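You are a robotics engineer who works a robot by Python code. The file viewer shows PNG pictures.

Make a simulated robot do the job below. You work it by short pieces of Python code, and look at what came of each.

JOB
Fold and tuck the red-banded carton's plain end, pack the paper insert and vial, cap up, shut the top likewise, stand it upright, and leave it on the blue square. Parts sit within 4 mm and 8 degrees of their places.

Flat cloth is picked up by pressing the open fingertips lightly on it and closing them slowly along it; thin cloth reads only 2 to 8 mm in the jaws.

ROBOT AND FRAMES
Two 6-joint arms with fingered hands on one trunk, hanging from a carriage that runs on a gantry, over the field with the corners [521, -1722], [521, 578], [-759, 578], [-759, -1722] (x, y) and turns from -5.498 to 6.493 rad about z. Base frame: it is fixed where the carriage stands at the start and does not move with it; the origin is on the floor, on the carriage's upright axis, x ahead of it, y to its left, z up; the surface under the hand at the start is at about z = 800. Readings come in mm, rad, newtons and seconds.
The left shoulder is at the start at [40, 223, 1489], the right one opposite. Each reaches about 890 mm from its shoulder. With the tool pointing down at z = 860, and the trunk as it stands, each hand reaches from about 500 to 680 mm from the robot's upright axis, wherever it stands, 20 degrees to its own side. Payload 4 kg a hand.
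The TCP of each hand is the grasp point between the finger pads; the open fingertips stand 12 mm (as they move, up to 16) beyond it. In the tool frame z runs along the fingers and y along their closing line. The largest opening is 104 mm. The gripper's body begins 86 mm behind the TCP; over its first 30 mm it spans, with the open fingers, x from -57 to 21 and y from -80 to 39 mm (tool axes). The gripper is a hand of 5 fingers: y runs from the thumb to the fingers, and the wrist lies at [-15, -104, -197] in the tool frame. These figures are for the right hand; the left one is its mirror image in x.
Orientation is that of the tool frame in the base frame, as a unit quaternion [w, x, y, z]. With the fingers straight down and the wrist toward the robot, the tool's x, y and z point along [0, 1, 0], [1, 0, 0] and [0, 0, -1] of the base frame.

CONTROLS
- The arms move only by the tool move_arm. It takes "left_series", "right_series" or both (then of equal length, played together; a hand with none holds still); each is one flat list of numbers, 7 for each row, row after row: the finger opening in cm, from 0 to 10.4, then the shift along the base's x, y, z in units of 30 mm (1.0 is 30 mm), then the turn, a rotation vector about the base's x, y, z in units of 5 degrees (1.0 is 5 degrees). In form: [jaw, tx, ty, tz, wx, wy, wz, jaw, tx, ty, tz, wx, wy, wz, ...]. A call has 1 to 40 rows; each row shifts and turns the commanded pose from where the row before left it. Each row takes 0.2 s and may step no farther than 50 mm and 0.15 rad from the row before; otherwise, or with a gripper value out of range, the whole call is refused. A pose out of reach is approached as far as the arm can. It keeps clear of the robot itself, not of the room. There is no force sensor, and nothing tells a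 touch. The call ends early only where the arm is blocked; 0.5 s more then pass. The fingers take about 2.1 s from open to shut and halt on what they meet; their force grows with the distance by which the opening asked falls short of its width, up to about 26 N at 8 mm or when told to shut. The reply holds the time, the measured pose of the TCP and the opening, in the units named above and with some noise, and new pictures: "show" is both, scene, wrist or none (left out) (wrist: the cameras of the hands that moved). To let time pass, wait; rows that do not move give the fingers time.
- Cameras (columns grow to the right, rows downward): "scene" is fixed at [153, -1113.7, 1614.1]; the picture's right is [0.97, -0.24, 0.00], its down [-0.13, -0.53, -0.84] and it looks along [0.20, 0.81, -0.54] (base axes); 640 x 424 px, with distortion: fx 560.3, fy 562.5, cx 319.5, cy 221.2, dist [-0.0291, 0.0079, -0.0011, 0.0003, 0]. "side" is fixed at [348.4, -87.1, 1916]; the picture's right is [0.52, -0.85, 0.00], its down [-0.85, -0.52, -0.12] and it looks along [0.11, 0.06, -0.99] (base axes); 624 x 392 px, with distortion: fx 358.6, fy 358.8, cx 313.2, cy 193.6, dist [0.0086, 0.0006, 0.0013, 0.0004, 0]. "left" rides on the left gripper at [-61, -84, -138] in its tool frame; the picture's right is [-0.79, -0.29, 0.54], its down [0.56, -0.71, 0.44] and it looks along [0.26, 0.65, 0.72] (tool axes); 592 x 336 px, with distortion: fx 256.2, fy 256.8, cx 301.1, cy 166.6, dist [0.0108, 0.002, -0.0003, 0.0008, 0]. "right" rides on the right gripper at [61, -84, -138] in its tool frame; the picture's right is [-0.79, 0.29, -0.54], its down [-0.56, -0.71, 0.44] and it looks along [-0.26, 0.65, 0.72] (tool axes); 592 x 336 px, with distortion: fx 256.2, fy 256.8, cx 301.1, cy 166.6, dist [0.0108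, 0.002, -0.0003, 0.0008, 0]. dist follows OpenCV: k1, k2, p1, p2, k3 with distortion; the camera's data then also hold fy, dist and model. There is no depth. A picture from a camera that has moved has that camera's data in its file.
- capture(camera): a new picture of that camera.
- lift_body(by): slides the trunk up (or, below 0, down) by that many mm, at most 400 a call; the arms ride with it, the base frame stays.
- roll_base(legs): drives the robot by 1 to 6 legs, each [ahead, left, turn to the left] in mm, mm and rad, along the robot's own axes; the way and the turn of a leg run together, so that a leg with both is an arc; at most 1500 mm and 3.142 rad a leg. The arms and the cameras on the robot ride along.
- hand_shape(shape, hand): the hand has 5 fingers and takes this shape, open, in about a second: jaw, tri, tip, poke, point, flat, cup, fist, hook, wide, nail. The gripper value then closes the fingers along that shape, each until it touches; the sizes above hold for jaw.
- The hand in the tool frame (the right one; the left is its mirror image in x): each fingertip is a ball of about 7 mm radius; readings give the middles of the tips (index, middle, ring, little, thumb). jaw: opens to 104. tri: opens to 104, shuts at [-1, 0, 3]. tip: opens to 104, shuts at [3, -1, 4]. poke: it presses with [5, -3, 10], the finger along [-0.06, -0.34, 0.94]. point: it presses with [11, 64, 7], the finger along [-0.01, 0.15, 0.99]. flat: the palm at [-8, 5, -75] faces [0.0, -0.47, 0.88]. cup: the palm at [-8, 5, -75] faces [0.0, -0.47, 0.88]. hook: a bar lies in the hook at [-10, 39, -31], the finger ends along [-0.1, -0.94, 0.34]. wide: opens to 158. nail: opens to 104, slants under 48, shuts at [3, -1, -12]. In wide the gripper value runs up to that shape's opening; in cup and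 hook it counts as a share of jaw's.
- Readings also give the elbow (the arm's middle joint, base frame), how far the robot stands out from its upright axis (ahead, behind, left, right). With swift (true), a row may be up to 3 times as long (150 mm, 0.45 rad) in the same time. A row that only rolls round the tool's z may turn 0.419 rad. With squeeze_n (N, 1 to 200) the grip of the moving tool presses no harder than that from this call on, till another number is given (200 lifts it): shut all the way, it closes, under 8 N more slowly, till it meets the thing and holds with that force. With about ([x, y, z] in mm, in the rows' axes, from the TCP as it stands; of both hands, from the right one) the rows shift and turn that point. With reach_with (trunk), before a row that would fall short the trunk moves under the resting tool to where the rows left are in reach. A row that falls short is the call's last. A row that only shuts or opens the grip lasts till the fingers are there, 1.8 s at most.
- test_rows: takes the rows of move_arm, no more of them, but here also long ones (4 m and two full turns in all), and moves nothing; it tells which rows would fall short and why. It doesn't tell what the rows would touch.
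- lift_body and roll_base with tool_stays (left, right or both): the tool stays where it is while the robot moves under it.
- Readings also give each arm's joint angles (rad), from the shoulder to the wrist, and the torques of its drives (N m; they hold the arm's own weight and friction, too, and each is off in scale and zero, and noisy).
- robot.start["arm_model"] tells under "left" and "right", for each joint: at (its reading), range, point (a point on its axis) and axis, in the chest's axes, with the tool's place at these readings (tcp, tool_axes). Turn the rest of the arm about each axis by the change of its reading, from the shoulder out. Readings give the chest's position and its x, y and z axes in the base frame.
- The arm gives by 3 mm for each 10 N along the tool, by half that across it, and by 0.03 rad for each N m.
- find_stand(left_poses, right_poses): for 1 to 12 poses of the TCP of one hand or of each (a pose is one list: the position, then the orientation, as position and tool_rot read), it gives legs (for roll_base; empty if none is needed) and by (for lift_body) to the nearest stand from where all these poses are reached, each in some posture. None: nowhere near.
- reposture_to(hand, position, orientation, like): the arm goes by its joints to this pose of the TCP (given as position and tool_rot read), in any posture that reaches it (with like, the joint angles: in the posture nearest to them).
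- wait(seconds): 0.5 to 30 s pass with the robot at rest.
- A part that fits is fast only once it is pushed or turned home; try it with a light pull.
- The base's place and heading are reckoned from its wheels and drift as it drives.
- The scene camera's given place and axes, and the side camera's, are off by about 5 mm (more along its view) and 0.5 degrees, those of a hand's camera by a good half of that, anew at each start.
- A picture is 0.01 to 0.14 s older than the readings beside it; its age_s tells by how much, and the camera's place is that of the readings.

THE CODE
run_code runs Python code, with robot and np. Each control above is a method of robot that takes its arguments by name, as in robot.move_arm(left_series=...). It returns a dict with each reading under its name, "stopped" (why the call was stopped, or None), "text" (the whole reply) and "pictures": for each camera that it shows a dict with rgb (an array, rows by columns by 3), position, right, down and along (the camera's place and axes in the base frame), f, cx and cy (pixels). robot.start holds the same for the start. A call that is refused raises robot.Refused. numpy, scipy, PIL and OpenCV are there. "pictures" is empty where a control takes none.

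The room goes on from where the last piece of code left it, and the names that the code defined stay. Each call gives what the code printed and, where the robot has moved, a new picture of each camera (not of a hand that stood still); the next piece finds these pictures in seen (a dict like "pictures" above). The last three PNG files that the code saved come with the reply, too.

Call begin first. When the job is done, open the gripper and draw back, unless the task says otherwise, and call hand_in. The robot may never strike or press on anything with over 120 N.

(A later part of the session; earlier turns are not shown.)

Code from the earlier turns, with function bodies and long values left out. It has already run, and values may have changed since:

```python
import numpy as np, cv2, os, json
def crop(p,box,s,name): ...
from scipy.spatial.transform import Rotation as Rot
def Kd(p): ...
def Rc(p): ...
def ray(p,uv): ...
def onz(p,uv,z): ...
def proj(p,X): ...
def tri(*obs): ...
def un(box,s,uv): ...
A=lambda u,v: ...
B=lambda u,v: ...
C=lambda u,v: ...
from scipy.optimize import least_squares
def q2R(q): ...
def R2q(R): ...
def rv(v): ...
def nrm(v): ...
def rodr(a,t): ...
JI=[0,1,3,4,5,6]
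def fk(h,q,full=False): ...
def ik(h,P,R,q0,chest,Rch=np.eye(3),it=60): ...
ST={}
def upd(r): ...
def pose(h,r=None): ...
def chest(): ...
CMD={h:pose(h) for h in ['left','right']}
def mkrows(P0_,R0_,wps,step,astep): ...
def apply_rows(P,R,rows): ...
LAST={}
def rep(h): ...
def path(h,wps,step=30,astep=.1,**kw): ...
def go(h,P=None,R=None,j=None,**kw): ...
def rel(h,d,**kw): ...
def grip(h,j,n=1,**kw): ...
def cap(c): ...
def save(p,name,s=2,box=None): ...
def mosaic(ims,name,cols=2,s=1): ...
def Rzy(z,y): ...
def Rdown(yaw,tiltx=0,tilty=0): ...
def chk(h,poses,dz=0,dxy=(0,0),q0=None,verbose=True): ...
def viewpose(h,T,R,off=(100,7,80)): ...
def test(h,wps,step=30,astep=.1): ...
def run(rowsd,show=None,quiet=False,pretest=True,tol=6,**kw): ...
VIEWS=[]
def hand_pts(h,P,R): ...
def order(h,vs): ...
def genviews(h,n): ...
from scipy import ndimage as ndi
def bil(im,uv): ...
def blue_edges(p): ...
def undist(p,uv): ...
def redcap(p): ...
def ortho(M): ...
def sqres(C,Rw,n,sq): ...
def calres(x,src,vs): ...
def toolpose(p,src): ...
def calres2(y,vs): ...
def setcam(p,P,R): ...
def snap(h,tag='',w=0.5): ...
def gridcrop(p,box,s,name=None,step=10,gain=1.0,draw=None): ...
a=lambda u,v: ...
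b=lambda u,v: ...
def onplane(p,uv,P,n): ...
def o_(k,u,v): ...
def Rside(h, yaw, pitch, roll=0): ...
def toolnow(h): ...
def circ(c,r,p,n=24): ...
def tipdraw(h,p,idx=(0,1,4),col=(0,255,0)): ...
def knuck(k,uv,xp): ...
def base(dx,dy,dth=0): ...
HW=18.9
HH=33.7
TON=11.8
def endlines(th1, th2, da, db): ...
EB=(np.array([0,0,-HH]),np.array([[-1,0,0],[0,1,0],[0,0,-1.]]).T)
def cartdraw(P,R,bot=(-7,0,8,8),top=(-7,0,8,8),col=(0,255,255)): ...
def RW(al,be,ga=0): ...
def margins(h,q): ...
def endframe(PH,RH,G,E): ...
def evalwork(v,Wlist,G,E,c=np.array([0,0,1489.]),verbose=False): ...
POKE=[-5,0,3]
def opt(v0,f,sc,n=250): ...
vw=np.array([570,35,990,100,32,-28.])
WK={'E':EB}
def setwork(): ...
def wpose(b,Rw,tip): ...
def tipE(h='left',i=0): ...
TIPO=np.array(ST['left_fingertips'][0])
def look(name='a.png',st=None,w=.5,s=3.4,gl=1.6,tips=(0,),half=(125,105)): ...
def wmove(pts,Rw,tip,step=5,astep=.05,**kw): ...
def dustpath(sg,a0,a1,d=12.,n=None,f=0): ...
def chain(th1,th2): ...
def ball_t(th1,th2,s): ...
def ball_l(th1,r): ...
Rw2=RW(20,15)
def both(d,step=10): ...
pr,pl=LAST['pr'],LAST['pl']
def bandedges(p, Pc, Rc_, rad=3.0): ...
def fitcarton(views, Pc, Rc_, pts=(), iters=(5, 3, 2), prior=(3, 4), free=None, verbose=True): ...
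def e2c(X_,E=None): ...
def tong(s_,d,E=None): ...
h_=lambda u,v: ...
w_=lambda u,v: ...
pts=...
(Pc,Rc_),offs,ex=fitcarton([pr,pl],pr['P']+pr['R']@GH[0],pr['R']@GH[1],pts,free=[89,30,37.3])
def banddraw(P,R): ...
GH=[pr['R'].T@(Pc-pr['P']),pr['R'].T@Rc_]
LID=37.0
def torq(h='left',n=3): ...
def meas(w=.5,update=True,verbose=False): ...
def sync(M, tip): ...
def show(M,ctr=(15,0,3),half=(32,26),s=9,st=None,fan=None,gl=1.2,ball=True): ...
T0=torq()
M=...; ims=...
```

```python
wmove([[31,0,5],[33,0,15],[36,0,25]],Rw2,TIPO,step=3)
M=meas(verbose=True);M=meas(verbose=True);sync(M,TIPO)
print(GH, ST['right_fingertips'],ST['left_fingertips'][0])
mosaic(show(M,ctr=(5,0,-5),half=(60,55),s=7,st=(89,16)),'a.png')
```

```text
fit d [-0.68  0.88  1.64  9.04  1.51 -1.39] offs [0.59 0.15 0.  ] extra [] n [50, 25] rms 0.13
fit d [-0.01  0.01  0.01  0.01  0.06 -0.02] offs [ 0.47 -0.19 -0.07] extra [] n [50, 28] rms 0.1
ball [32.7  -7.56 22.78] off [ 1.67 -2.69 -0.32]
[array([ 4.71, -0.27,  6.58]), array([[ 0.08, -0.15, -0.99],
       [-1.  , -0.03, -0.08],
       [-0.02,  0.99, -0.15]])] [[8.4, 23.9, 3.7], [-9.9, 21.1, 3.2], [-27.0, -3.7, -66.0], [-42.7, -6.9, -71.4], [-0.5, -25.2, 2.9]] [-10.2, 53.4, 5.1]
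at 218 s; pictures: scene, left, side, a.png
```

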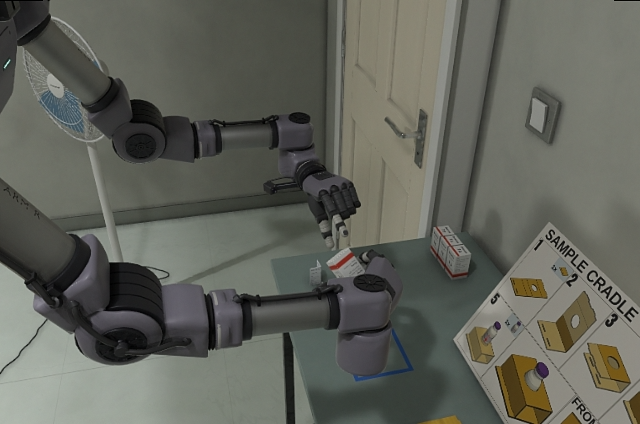

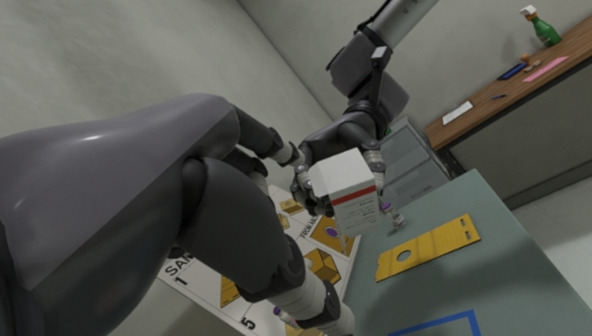

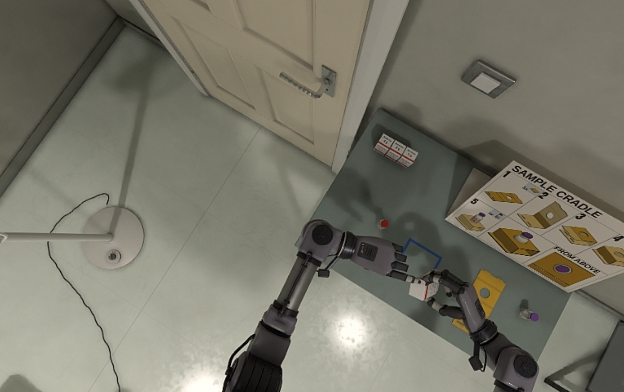

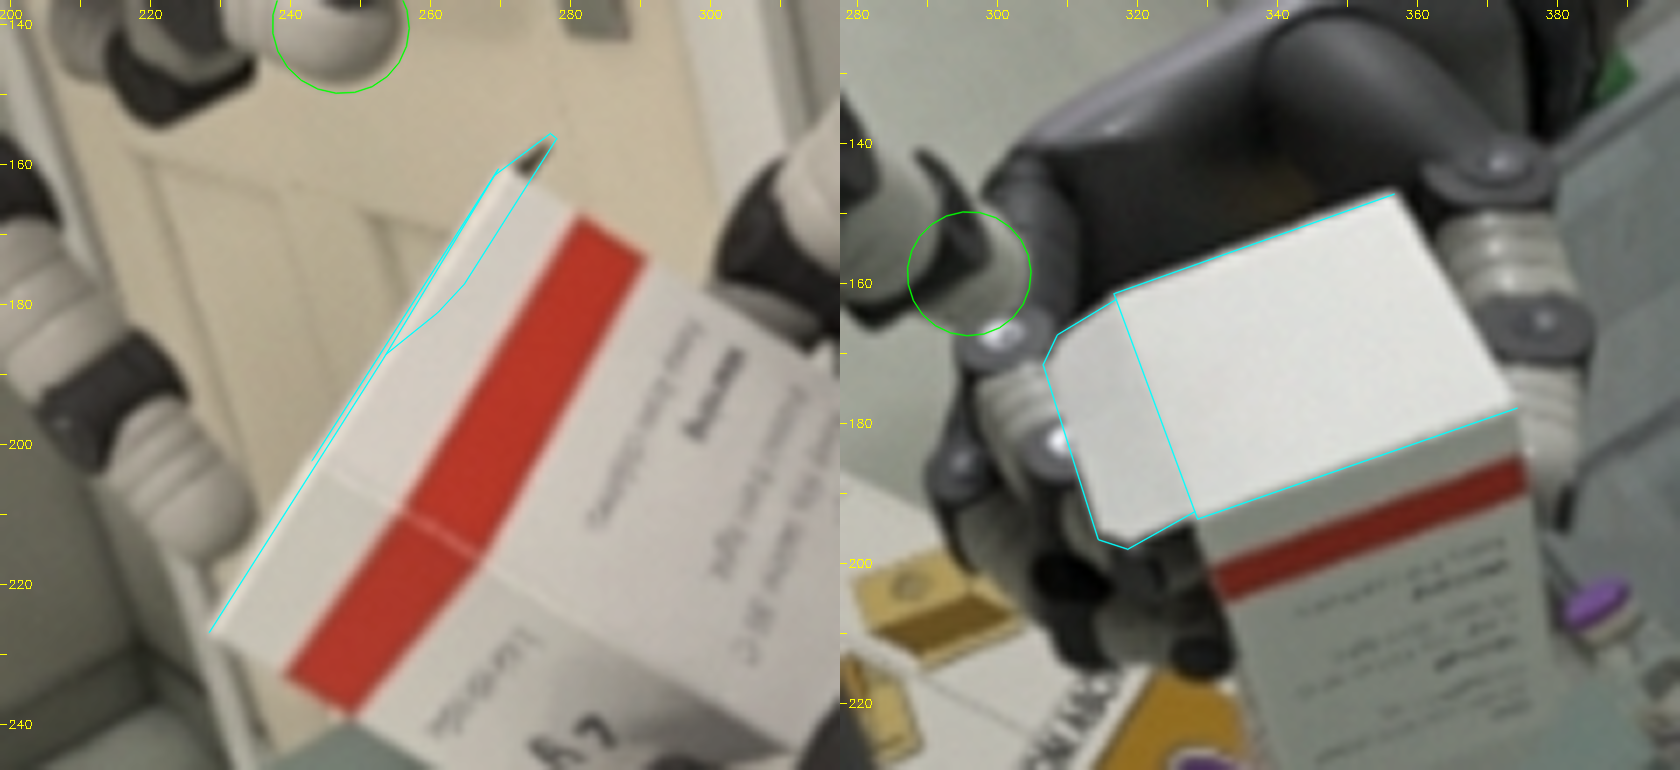

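```python
def force(dT,q,tip,h='left'):
    P,R,pts,axs=fk(h,np.array(q),True);x=P+R@np.array(tip)
    J=np.cross(axs,x-pts)/1000;w=1/np.array([.25,.25,.12,.06,.04,.015])
    F,res,*_=np.linalg.lstsq(J*w[:,None],np.array(dT)[JI]*w,rcond=None)
    return chest()[1]@F,J@F,R.T@F
for p,dT in [(VIEWS[-8],[-0.87,-0.59,0.12,-1.08,-0.7,0.15,-0.08]),(VIEWS[-6],[-1.33,-1.32,0.05,-1.26,-0.93,0.13,-0.09])]:
    F,fit,Ft=force(dT,p['q'],p['tips'][0]);print(p['h'],p['tips'],'F end',WK['R'].T@F,'tool',Ft,fit)
ims=[gridcrop(VIEWS[k],(170,90,330,230),4,gain=1.2) for k in (-11,-9,-7,-5)]
mosaic(ims,'a.png')
```

```text
left [[ -9.9  52.8   5. ]
 [  9.8  -4.  -47.3]
 [ 26.4  -8.4 -55.2]
 [ 41.9  -9.9 -61.8]
 [  0.3 -60.4   1.5]] F end [-1.34  0.9  -3.32] tool [-0.18 -1.32  3.44] [-1.51 -0.53 -0.89 -0.68  0.17 -0.08]
left [[ -9.5  48.1   5.1]
 [  9.8  -4.  -47.3]
 [ 26.4  -8.4 -55.2]
 [ 41.9  -9.9 -61.8]
 [  0.3 -60.4   1.5]] F end [-2.19  0.73 -4.64] tool [-0.58 -1.36  4.96] [-2.09 -1.15 -1.17 -0.84  0.15 -0.1 ]
at 218 s; pictures: a.png
```

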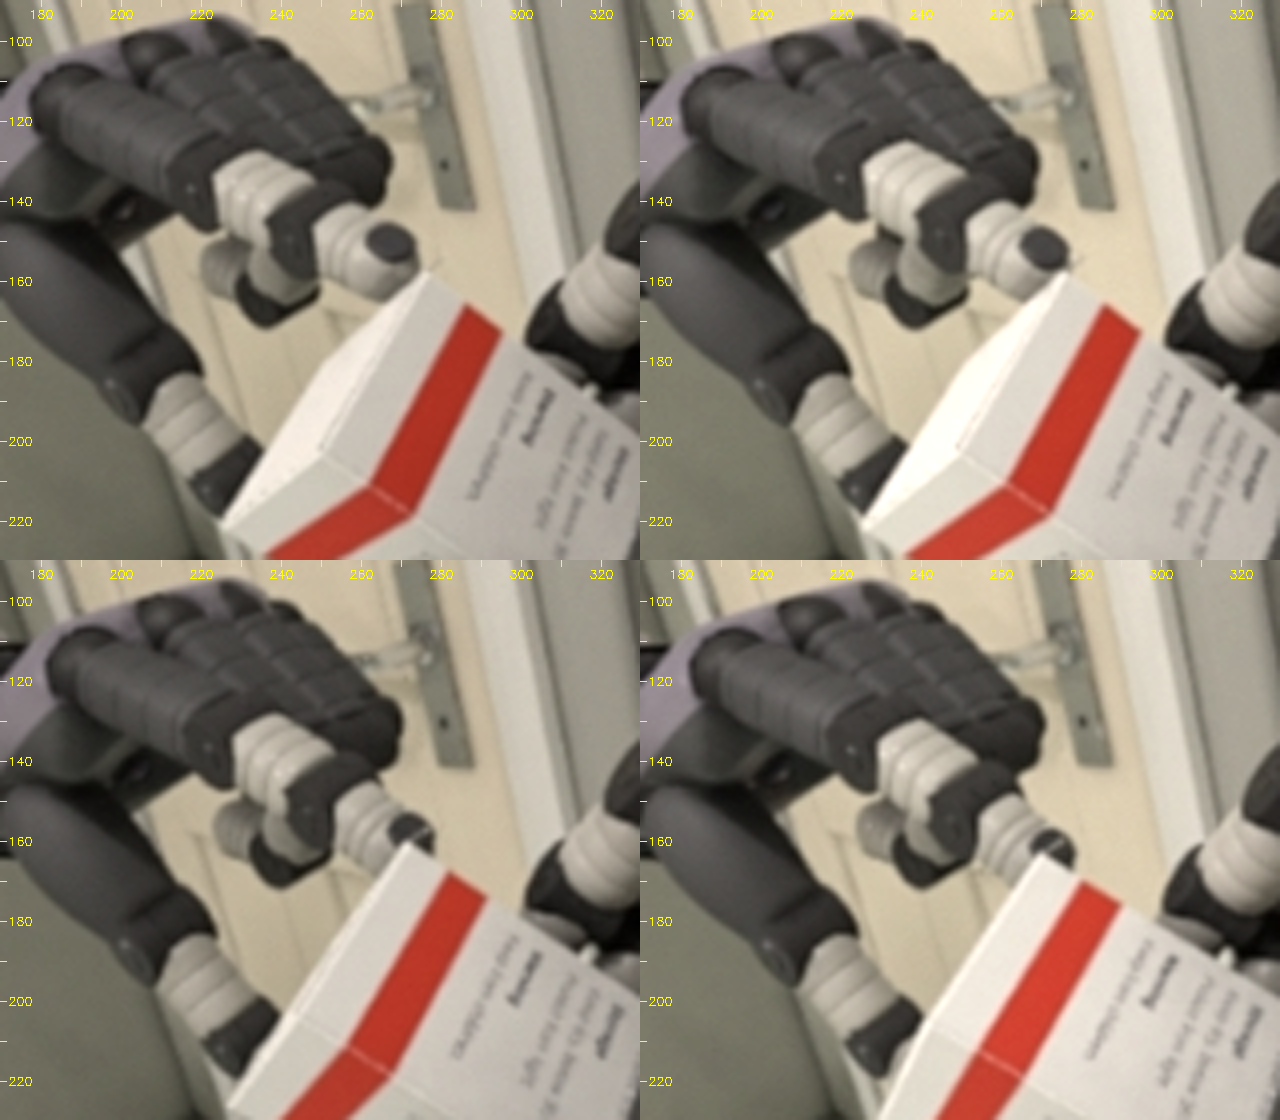

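```python
def handcaps(h,shape,tips=None):
    C=[]
    for x in (-7,16,42): C.append(((x,-45,-132),(x,20,-82),16))
    C+=[((15,-104,-197),(12,-62,-143),38),((0,-42,-115),(0,-41,-52),17),((-61,-84,-138),(-66,-97,-152),22),((-61,-95,-150),(-10,-110,-180),8)]
    MC=[(-13,29,-78),(10,33,-76),(29,29,-80),(48,22,-86)]
    curl=[None,[(10,35,-27),(10,4,-29),(10,-4,-47)],[(29,26,-34),(27,-2,-37),(26,-7,-56)],[(47,15,-42),(44,-8,-44),(42,-10,-62)]]
    if shape=='poke':
        F=[[(-8,14,-33),(-6,5,-9.6),(-5,0,3)]]+curl[1:];TH=[(0,-35,-58),(-5,-22,-24),(-6,-3.5,-41)]
    else:
        T=np.array(tips,float).copy()
        if h=='right':T[:,0]*=-1
        def fin(t,x):
            k=np.clip((t[1]-26)/32,-.7,1)
            return [(x,41+4*k+(9+10*k if x>0 else 0),-33),(t[0],t[1]+8-13*k,t[2]-13.5),tuple(t)]
        F=[fin(T[0],-11),fin(T[1],10) if shape=='tri' else curl[1]]+curl[2:]
        t=T[4];k=np.clip((-t[1]-26)/34,-.7,1)
        TH=[(0,-41-8*k,-50),(0,t[1]-9+9*k,t[2]-17),tuple(t)]
    for m,f in zip(MC,F):
        C+=[(m,f[0],9.5),(f[0],f[1],8),(f[1],f[2],7.2)]
    C+=[(TH[0],TH[1],10),(TH[1],TH[2],8)]
    A_=np.array([c[0] for c in C],float);B_=np.array([c[1] for c in C],float);r=np.array([c[2] for c in C],float)
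    t=np.linspace(0,1,5)[None,:,None];pts=(A_[:,None]*(1-t)+B_[:,None]*t).reshape(-1,3);rr=np.repeat(r,5);idx=np.repeat(np.arange(len(C)),5)
    if h=='right':pts[:,0]*=-1
    return pts,rr,idx
CN=['palm1','palm2','palm3','wrist','thenar','cam','stalk']+[f+k for f in 'imrl' for k in '123']+['t1','t2']
def boxdist(X_,half): 
    d=np.abs(X_)-half;return np.linalg.norm(np.maximum(d,0),axis=-1)+np.minimum(d.max(-1),0)
def clear(PW,RW_,cw,PH,RH,ch,G=None,skip=('i3',)):
    a_=cw[0]@RW_.T+PW;b_=ch[0]@RH.T+PH
    d=np.linalg.norm(a_[:,None]-b_[None],axis=2)-cw[1][:,None]-ch[1][None]
    i,j=np.unravel_index(d.argmin(),d.shape);out=dict(hh=(round(d.min(),1),CN[cw[2][i]],CN[ch[2][j]]))
    if G is not None:
        Pc=PH+RH@G[0];Rc_=RH@G[1];dd=boxdist((a_-Pc)@Rc_,np.array([HW,HW,HH]))-cw[1]
        dd[np.isin(cw[2],[CN.index(s_) for s_ in skip])]=99;k=dd.argmin();out['cart']=(round(dd.min(),1),CN[cw[2][k]])
    out['zW']=round((a_[:,2]-cw[1]).min());out['zH']=round((b_[:,2]-ch[1]).min());out['xmax']=round(max((a_[:,0]+cw[1]).max(),(b_[:,0]+ch[1]).max()))
    return out
CH=handcaps('right','tri',ST['right_fingertips']);CP=handcaps('left','poke')
FD=nrm([0.06,-0.34,0.94])
def RP(al,lean,spin):
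    # poke finger points along -e turned by al about s (toward -f), leaning 'lean' deg toward -s, spun about itself
    R=RW(0,20);R=rv(nrm(R@FD)*np.radians(spin))@R
    return rv([0,np.radians(al),0])@rv([np.radians(-lean),0,0])@R
print(RP(0,0,0)@FD,RP(45,15,0)@FD,RP(0,0,30)[:,1])
c,Rch=chest()
def evalwork2(v,Wlist,G,E,cw,verbose=False,c=None):
    c=chest()[0] if c is None else c
    PH=v[:3];RH=Rside('right',*v[3:6])
    q,e,m=ik('right',PH,RH,[0.3,0,0,1.2,1.2,-1,-.6],c,it=25);ms=[margins('right',q)-e*10]
    if verbose:print('H',q,e)
    Pe,Re=endframe(PH,RH,G,E)
    for (b_,Rw,tip) in Wlist:
        R=Re@Rw;P=Pe+Re@np.array(b_)-R@np.array(tip)
        q,e,m=ik('left',P,R,[0.3,0,0,1.3,1.2,-1.2,-1.4],c,it=25);ms.append(margins('left',q)-e*10)
        if verbose:print('W',q,round(e,3),clear(P,R,cw,PH,RH,CH,G))
    return min(ms)
v=np.r_[CMD['right'][0],vw[3:]]
for spin in (-90,-60,-30,0,30,60,90):
    print(spin,evalwork2(v,[([34,0,-10],RP(55,10,spin),POKE),([20,0,30],RP(55,10,spin),POKE)],GH,EB,CP,True))
```

```text
[ 0.06 -0.   -1.  ] [-0.64 -0.26 -0.72] [-0.47 -0.82  0.31]
H [ 0.38 -0.11  0.    1.08  1.32 -1.11 -0.74] 2.0228507003596512e-05
W [ 0.18 -0.12  0.    1.59  0.59 -1.09  0.39] 0.0 {'hh': (np.float64(7.2), 'i3', 'i3'), 'cart': (np.float64(16.3), 't1'), 'zW': 1007, 'zH': 984, 'xmax': 462}
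W [ 0.09 -0.09  0.    1.78  0.59 -1.18  0.45] 0.0 {'hh': (np.float64(44.4), 'i3', 'i3'), 'cart': (np.float64(31.8), 'i2'), 'zW': 1030, 'zH': 984, 'xmax': 462}
-90 0.22432777135591891
H [ 0.38 -0.11  0.    1.08  1.32 -1.11 -0.74] 2.0228507003596512e-05
W [ 0.27  0.07  0.    1.32  1.38 -1.03 -0.35] 0.0 {'hh': (np.float64(7.2), 'i3', 'i3'), 'cart': (np.float64(12.1), 't1'), 'zW': 1001, 'zH': 984, 'xmax': 462}
W [ 0.15  0.12  0.    1.54  1.37 -1.04 -0.23] 0.0 {'hh': (np.float64(44.4), 'i3', 'i3'), 'cart': (np.float64(31.9), 'i2'), 'zW': 1025, 'zH': 984, 'xmax': 462}
-60 0.24659372741214988
H [ 0.38 -0.11  0.    1.08  1.32 -1.11 -0.74] 2.0228507003596512e-05
W [ 0.78  0.13  0.    0.23  1.87 -1.51 -1.34] 0.071 {'hh': (np.float64(7.2), 'i3', 'i3'), 'cart': (np.float64(11.4), 't1'), 'zW': 979, 'zH': 984, 'xmax': 485}
W [ 0.45  0.17  0.    0.89  1.89 -1.42 -1.02] 0.0 {'hh': (np.float64(44.4), 'i3', 'i3'), 'cart': (np.float64(32.1), 'i2'), 'zW': 1003, 'zH': 984, 'xmax': 462}
-30 -0.8228114588765114
H [ 0.38 -0.11  0.    1.08  1.32 -1.11 -0.74] 2.0228507003596512e-05
W [ 0.83  0.1   0.    0.2   1.89 -1.96 -1.59] 0.383 {'hh': (np.float64(7.2), 'i3', 'i3'), 'cart': (np.float64(17.5), 'i2'), 'zW': 944, 'zH': 984, 'xmax': 501}
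W [ 0.79  0.13  0.    0.28  1.9  -1.96 -1.55] 0.261 {'hh': (np.float64(44.4), 'i3', 'i3'), 'cart': (np.float64(31.1), 't1'), 'zW': 967, 'zH': 984, 'xmax': 469}
0 -3.978769186541082
H [ 0.38 -0.11  0.    1.08  1.32 -1.11 -0.74] 2.0228507003596512e-05
W [ 0.91  0.05  0.    0.19  1.74 -2.01 -1.9 ] 0.461 {'hh': (np.float64(7.2), 'i3', 'i3'), 'cart': (np.float64(17.4), 'i2'), 'zW': 944, 'zH': 984, 'xmax': 578}
W [ 0.88  0.07  0.    0.25  1.81 -2.01 -1.84] 0.387 {'hh': (np.float64(44.4), 'i3', 'i3'), 'cart': (np.float64(24.7), 't1'), 'zW': 967, 'zH': 984, 'xmax': 546}
30 -4.779066191542249
H [ 0.38 -0.11  0.    1.08  1.32 -1.11 -0.74] 2.0228507003596512e-05
W [ 0.99  0.    0.    0.18  1.52 -2.01 -2.29] 0.675 {'hh': (np.float64(7.2), 'i3', 'i3'), 'cart': (np.float64(17.3), 'i2'), 'zW': 952, 'zH': 984, 'xmax': 636}
W [ 0.97  0.02  0.    0.23  1.58 -2.01 -2.24] 0.651 {'hh': (np.float64(40.3), 't1', 'i3'), 'cart': (np.float64(24.8), 't1'), 'zW': 975, 'zH': 984, 'xmax': 604}
60 -6.92098362139447
H [ 0.38 -0.11  0.    1.08  1.32 -1.11 -0.74] 2.0228507003596512e-05
W [ 1.06 -0.05  0.    0.18  1.2  -2.   -2.75] 0.874 {'hh': (np.float64(7.2), 'i3', 'i3'), 'cart': (np.float64(17.3), 'i2'), 'zW': 984, 'zH': 984, 'xmax': 657}
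W [ 1.06 -0.03  0.    0.22  1.21 -2.01 -2.76] 0.878 {'hh': (np.float64(37.3), 't1', 'i3'), 'cart': (np.float64(27.9), 't1'), 'zW': 1007, 'zH': 984, 'xmax': 626}
90 -8.91202511604336
at 218 s; pictures: none, as the robot has not moved
```

```python
TIPO=np.array(ST['left_fingertips'][0])
wmove([[30,25,75]],Rw2,TIPO,step=10)
upd(robot.hand_shape(shape='poke',hand='left'));print(ST['left_fingertips'])
POKE=np.array(ST['left_fingertips'][0])
Rp=RP(55,10,-75)
chk('left',[wpose(b_,Rp,POKE) for b_ in [[45,10,60],[48,0,10],[42,0,-8]]])
WK['off']=np.array([1,0,-2.])
wmove([[45,10,60]],Rp,POKE,step=15,astep=.08)
wmove([[48,0,10]],Rp,POKE,step=10)
M=meas(verbose=True);POKE=np.array(ST['left_fingertips'][0]);sync(M,POKE);print(POKE)
mosaic(show(M,ctr=(15,0,5),half=(70,60),s=6,st=(89,16)),'a.png')
```

```text
[[-5.3, 1.6, 4.0], [9.4, -4.0, -41.4], [26.2, -6.7, -50.7], [41.7, -9.9, -56.9], [-14.3, -0.3, -35.8]]
   [ 384. -299. 1078.] [ 0.12  0.12  0.    1.74  1.03 -1.09  0.23] e 0.000 m 0.31 | path e 0.000 m 0.31
   [ 412. -332. 1050.] [ 0.2   0.02  0.    1.56  0.98 -1.05  0.13] e 0.000 m 0.21 | path e 0.000 m 0.21
   [ 416. -344. 1036.] [ 0.22 -0.    0.    1.5   0.97 -1.02  0.08] e 0.000 m 0.19 | path e 0.000 m 0.19
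fit d [ 1.42 -1.1  -0.23  0.21  0.25  2.46] offs [0. 0. 0.] extra [] n [50, 0] rms 0.09
ball [46.89  4.1  13.3 ] off [ 1.49 -0.1  -3.41]
[-4.9 -1.   3.1]
at 230 s; pictures: scene, left, side, a.png
```

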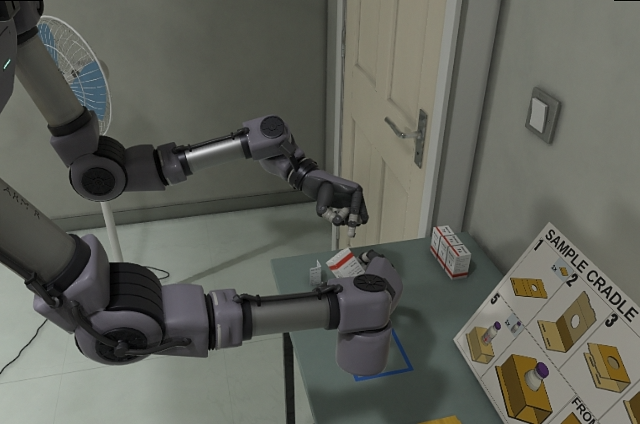

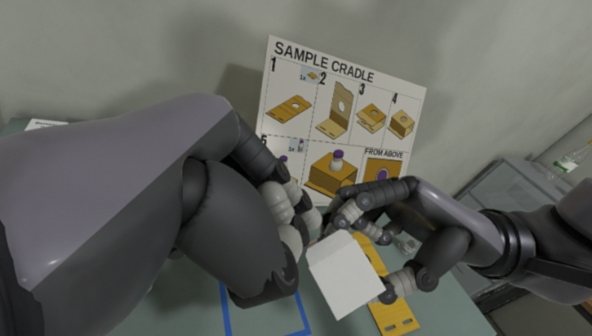

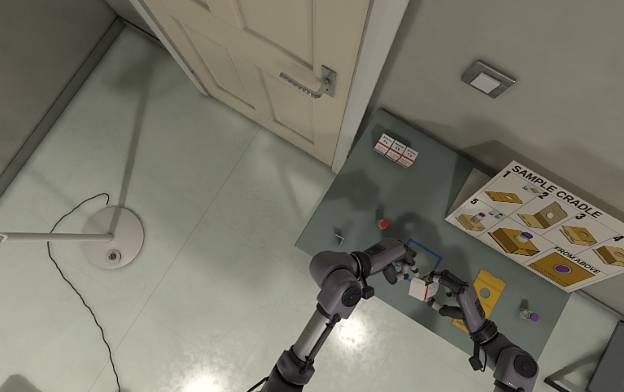

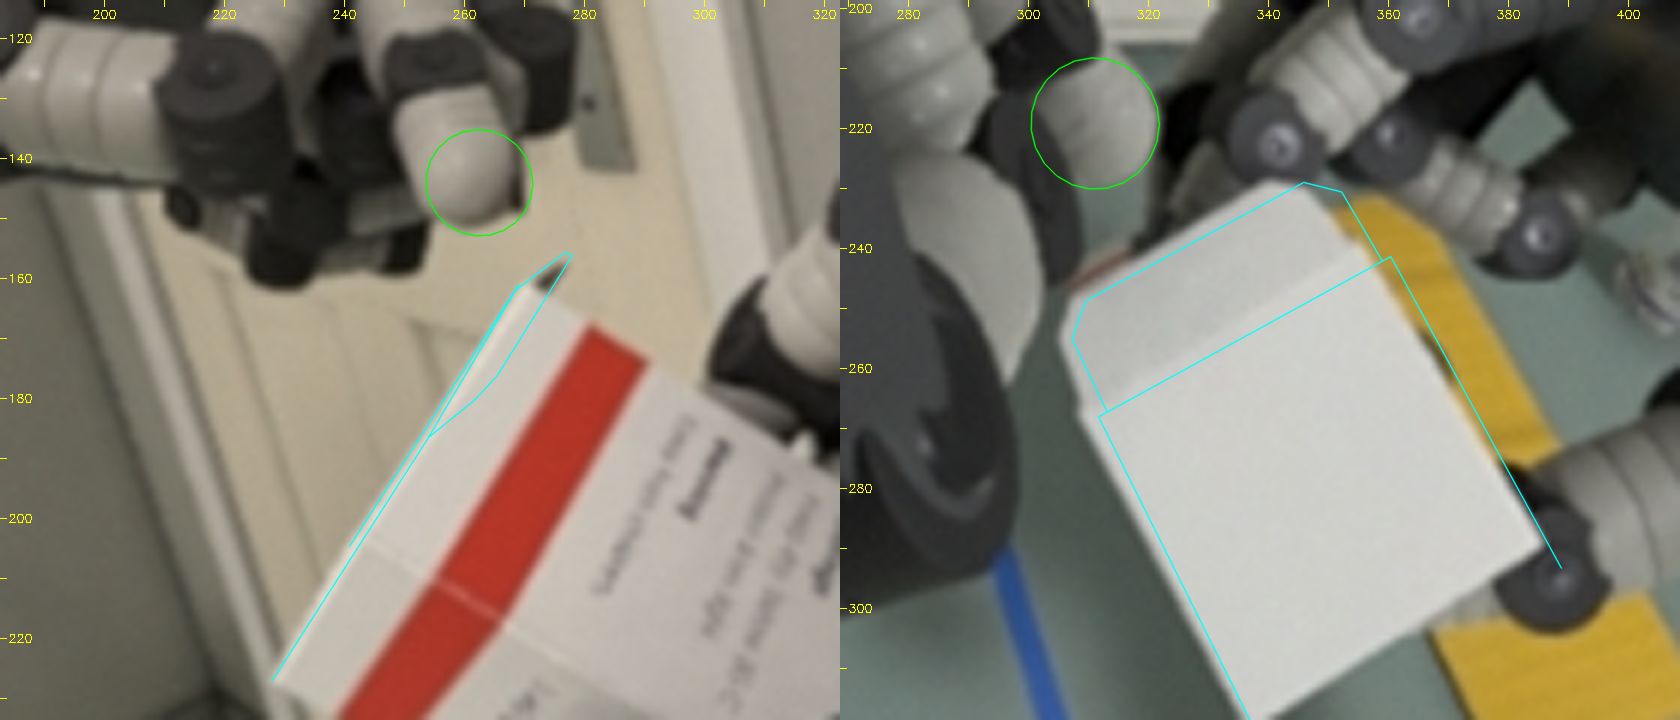

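```python
GH[1]=GH[1]@rv(-np.radians(M['drot']));GH[0]=GH[0]-GH[1]@M['dp'];print(GH)
def bandres(p,P,R,E):
    uv=proj(p,np.array([e[0] for e in E])@R.T+P);return ((uv-np.array([e[1] for e in E]))*np.array([e[2] for e in E])).sum(1)
BASE={}
def setbase(pr):
    P,R=pr['P']+pr['R']@GH[0],pr['R']@GH[1];E=bandedges(pr,P,R,2);BASE.clear()
    for e,r in zip(E,bandres(pr,P,R,E)):BASE[tuple(e[0].round(1))]=r
def track(pr):
    Pc,Rc_=pr['P']+pr['R']@GH[0],pr['R']@GH[1];x=np.zeros(6)
    get=lambda x:(Pc+Rc_@x[:3],Rc_@rv(np.radians(x[3:6])))
    for rad in (5,3,2):
        E=bandedges(pr,*get(x),rad);r0=np.array([BASE.get(tuple(e[0].round(1)),0) for e in E])
        x=least_squares(lambda x:np.r_[(bandres(pr,*get(x),E)-r0)*.6,x[:3]*.5,x[3:]*.12],x,loss='soft_l1',f_scale=.4).x
    return get(x),x
setbase(VIEWS[-3]);print(VIEWS[-3]['h'],track(VIEWS[-1])[1])
def meas1(w=.5,update=False):
    pl=snap('left',w=w);pr=snap('right',w=0)
    (P1,R1),x=track(pr)
    if update: GH[0],GH[1]=pr['R'].T@(P1-pr['P']),pr['R'].T@R1
    E=WK['E'];Pe,Re=P1+R1@E[0],R1@E[1]
    ball=Re.T@(pl['P']+pl['R']@pl['tips'][0]-Pe)
    M=dict(pl=pl,pr=pr,Pe=Pe,Re=Re,of=np.zeros(3),ball=ball,dp=x[:3],drot=x[3:],Pc=P1,Rc=R1);LAST['M']=M
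    return M
M=meas1();sync(M,POKE)
wmove([[42,0,0],[40,0,-8],[34,0,-10]],Rp,POKE,step=4)
M=meas1();print(M['ball'],M['dp'],M['drot']);T0=torq()
mosaic(show(M,ctr=(15,0,5),half=(70,60),s=6,st=(89,16)),'a.png')
```

```text
[array([ 4.71, -0.27,  6.58]), array([[ 0.08, -0.15, -0.99],
       [-1.  , -0.03, -0.08],
       [-0.02,  0.99, -0.15]])]
right [ 0.41  0.14 -0.11  0.27  0.32 -0.16]
ball [45.87  0.54 13.53] off [ 1.49 -0.02 -3.46]
[ 34.3    0.26 -11.1 ] [ 0.42 -0.08 -0.  ] [-0.3  -0.05 -0.62]
at 235 s; pictures: scene, left, side, a.png
```

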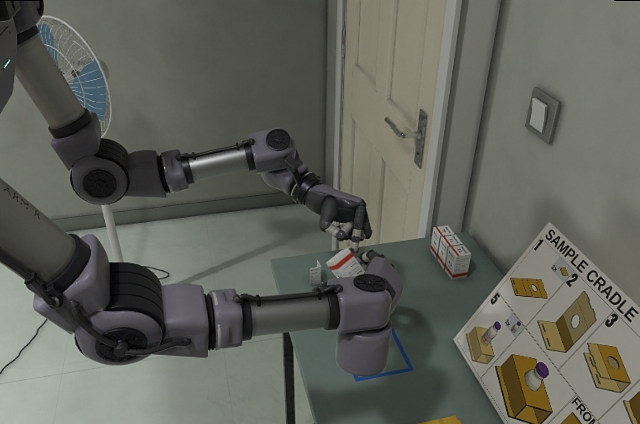

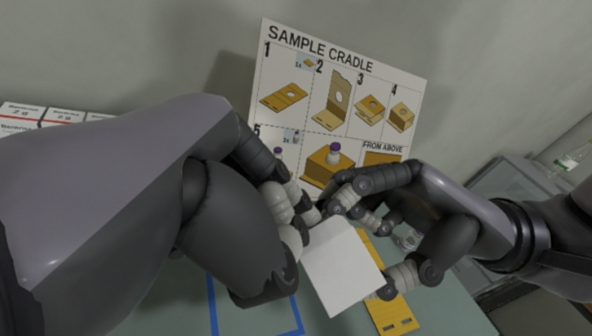

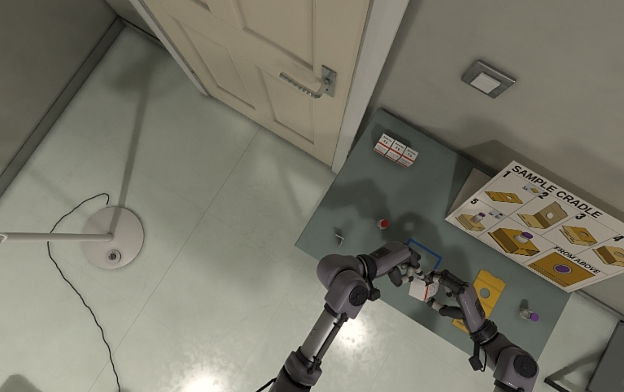

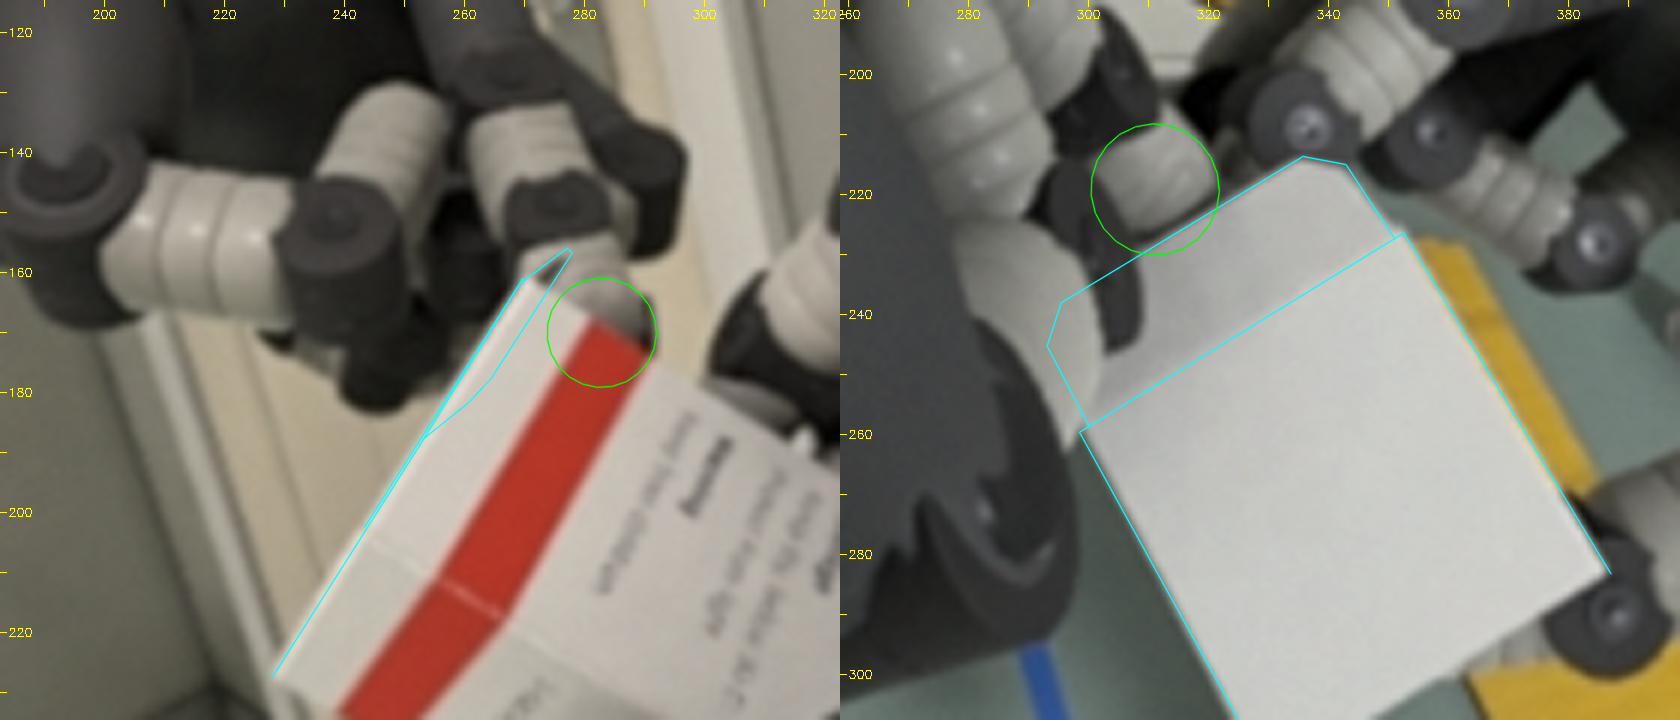

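```python
def polar(r,a,s=0): a=np.radians(a);return np.array([-HW+r*np.sin(a),s,r*np.cos(a)])
def Fnow(T0,n=2):
    T=torq(n=n);return WK['R'].T@force(T-T0,ST['left_joint angles'],ST['left_fingertips'][0])[0]
wmove([polar(52.5,100),polar(52,96),polar(52,92)],Rp,POKE,step=2)
print('F',Fnow(T0));M=meas1(w=0);print(M['ball'],M['dp'],M['drot'],ST['left_fingertips'][0])
i1=show(M,ctr=(10,0,10),half=(60,50),s=7,st=(82,16))
if np.abs(M['drot']).max()<2:
    wmove([polar(51.5,a_) for a_ in range(88,56,-4)],Rp,POKE,step=4)
    M=meas1();print(M['ball'],M['dp'],M['drot'],ST['left_fingertips'][0])
    i1+=show(M,ctr=(10,0,18),half=(60,50),s=7,st=(50,16))
mosaic(i1,'a.png')
```

```text
F [-0.12  0.06 -0.56]
[33.32  0.69 -2.36] [ 0.49  0.16 -0.02] [-0.36 -0.09  0.1 ] [-4.9, -1.0, 3.1]
[25.85  1.14 24.61] [0.5  0.15 0.  ] [-0.27 -0.04  0.17] [-4.9, -1.0, 3.1]
at 240 s; pictures: scene, left, side, a.png
```

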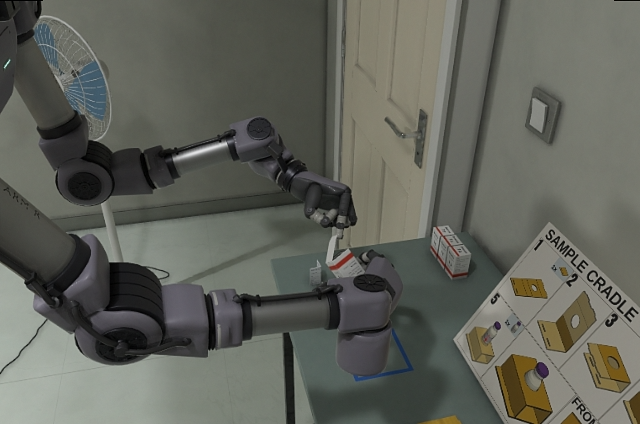

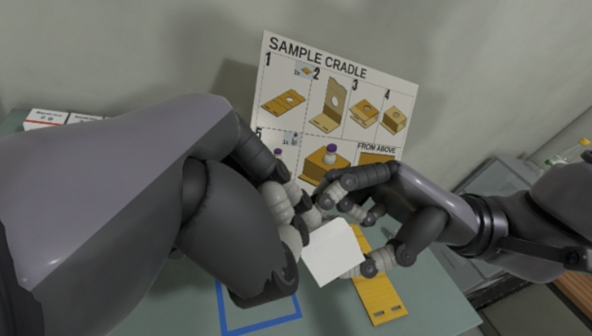

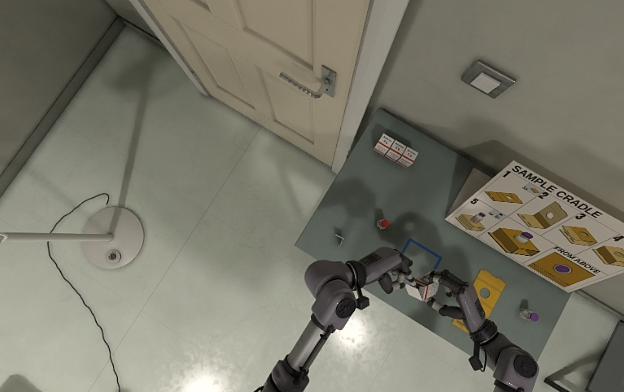

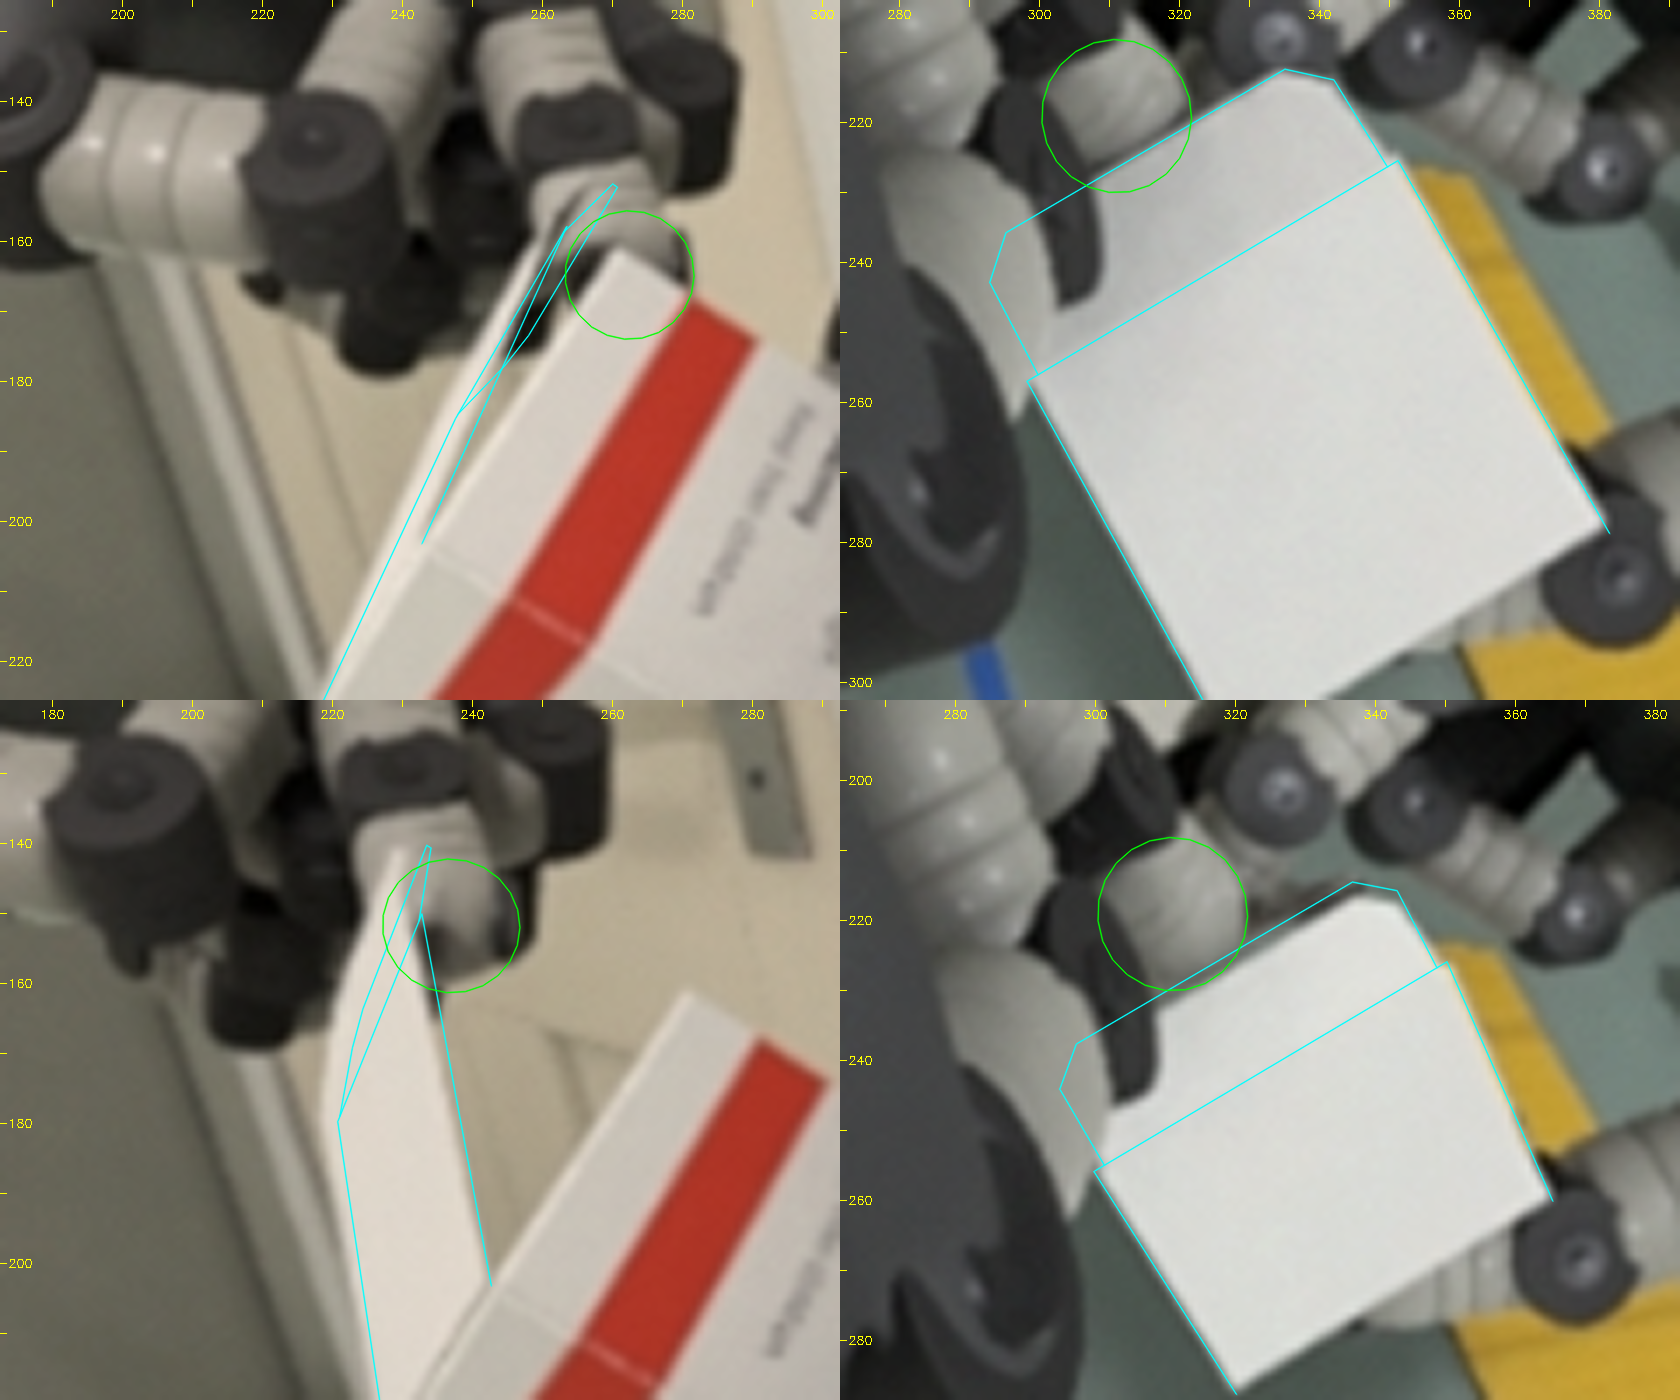

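```python
wmove([polar(56,61),polar(61,58),polar(61,51)],Rp,POKE,step=4)
M=meas1();sync(M,POKE);ims=show(M,ctr=(10,0,22),half=(45,40),s=5,st=(47.5,14))
wmove([polar(58,51)],Rp,POKE,step=2);T0=torq()
for r_ in (55,53.5,52):
    wmove([polar(r_,51)],Rp,POKE,step=1.5)
    F=Fnow(T0);M=meas1(w=0);print(r_,'F',F,M['ball'],M['dp'],M['drot'],ST['left_fingertips'][0])
    ims+=show(M,ctr=(10,0,22),half=(45,40),s=5,st=(47.5,14))
    if np.abs(M['drot']).max()>2 or np.linalg.norm(F)>2.5:break
mosaic(ims,'a.png',4)
```

```text
ball [29.48  2.9  37.55] off [ 2.17 -0.48 -3.13]
55 F [-0.02  0.02 -0.39] [24.83 -2.69 34.51] [0.43 0.16 0.23] [ 0.19 -0.99 -0.09] [-4.9, -1.0, 3.1]
53.5 F [-0.17 -0.3  -0.08] [22.41 -1.72 34.21] [ 0.43  0.19 -0.3 ] [-0.31  0.48 -0.2 ] [-4.9, -1.0, 3.1]
52 F [-0.12 -0.45 -0.87] [21.11 -1.4  32.69] [ 0.52  0.14 -0.19] [-0.75  0.24  0.08] [-4.9, -1.0, 3.1]
at 249 s; pictures: scene, left, side, a.png
```

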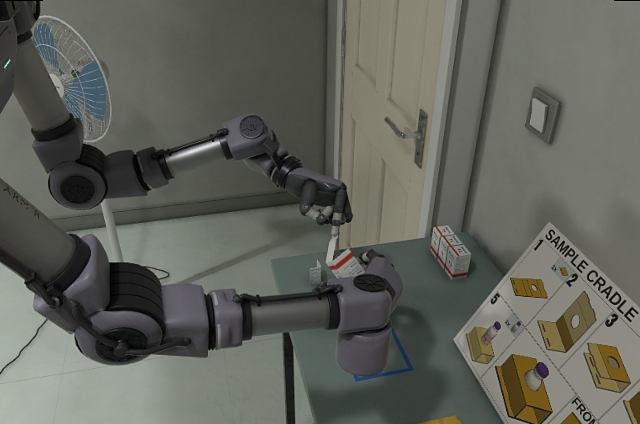

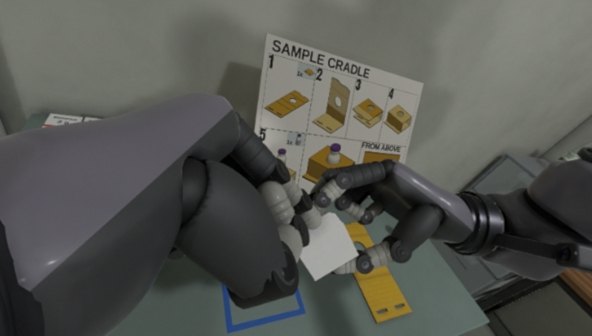

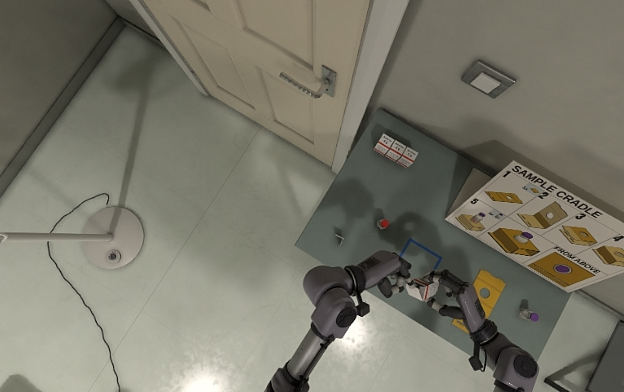

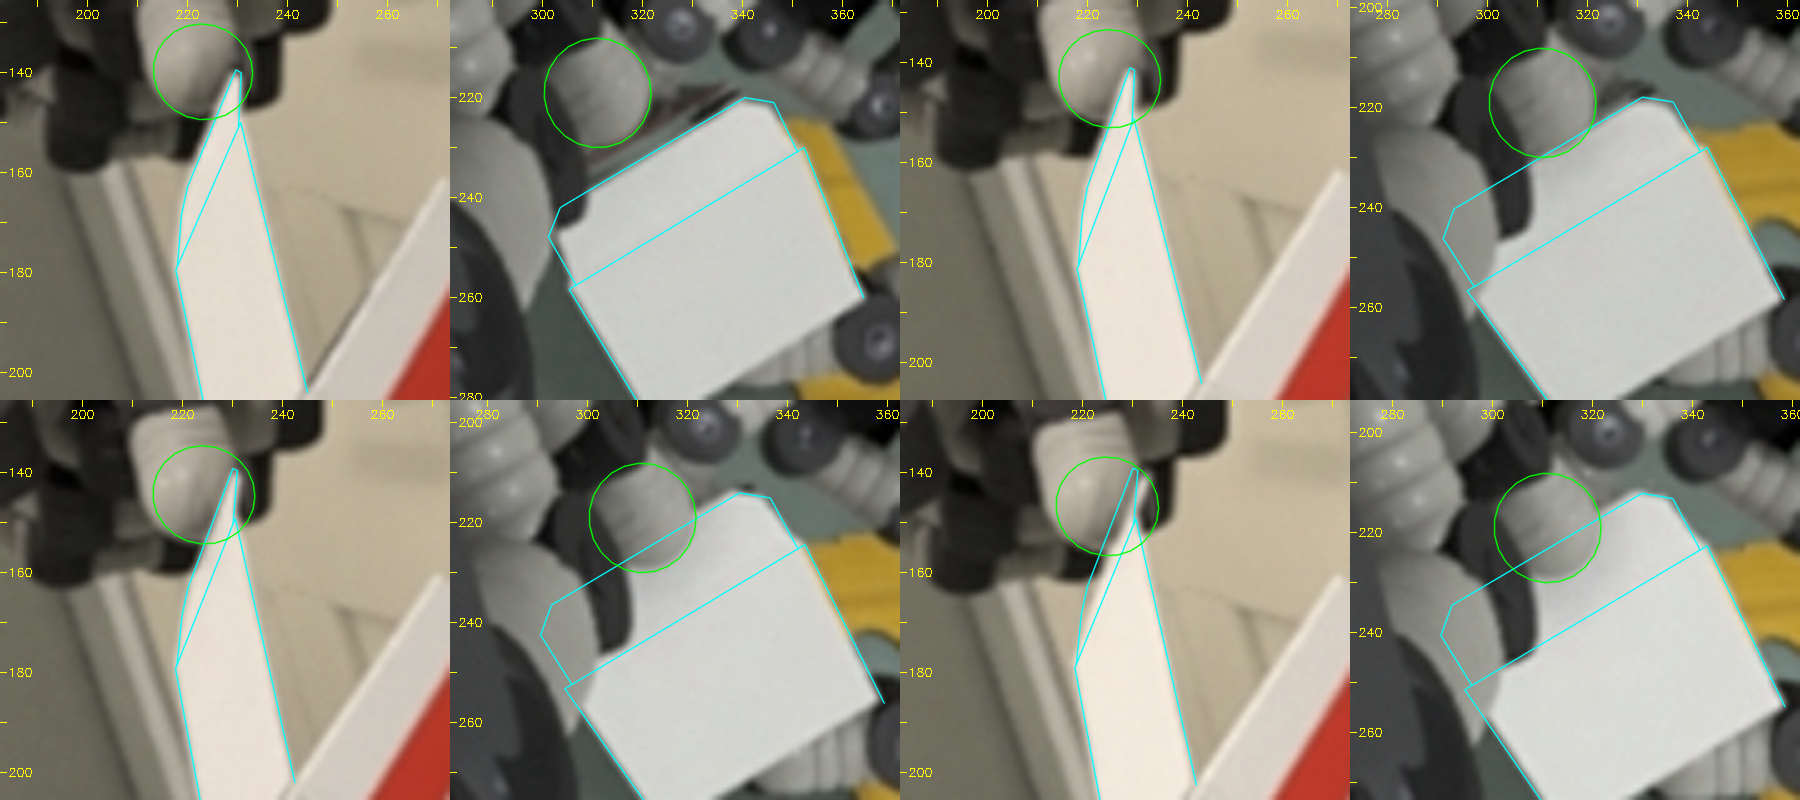

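```python
ims=[]
for r_ in (50.5,49,47.5):
    wmove([polar(r_,51.5)],Rp,POKE,step=1.5)
    F=Fnow(T0);M=meas1(w=0);print(r_,'F',F,M['ball'],M['dp'],M['drot'],ST['left_fingertips'][0])
    ims+=show(M,ctr=(10,0,22),half=(35,30),s=8,st=(47.5,14))
    if np.abs(M['drot']).max()>2.5 or np.linalg.norm(F)>2.5:break
mosaic(ims[0::2]+ims[1::2],'a.png',len(ims)//2)
```

```text
50.5 F [-0.28 -0.41  0.29] [22.14 -2.35 31.73] [0.52 0.18 0.36] [ 0.18 -1.44 -0.19] [-4.9, -1.0, 3.1]
49 F [-0.16 -0.34 -0.1 ] [19.55 -2.17 30.77] [ 0.54  0.21 -0.11] [-0.05 -0.11  0.13] [-4.9, -1.0, 3.1]
47.5 F [-0.09 -0.11 -0.52] [18.51 -1.72 30.06] [ 0.54  0.19 -0.16] [-0.28 -0.05  0.17] [-4.9, -1.0, 3.1]
at 254 s; pictures: scene, left, side, a.png
```

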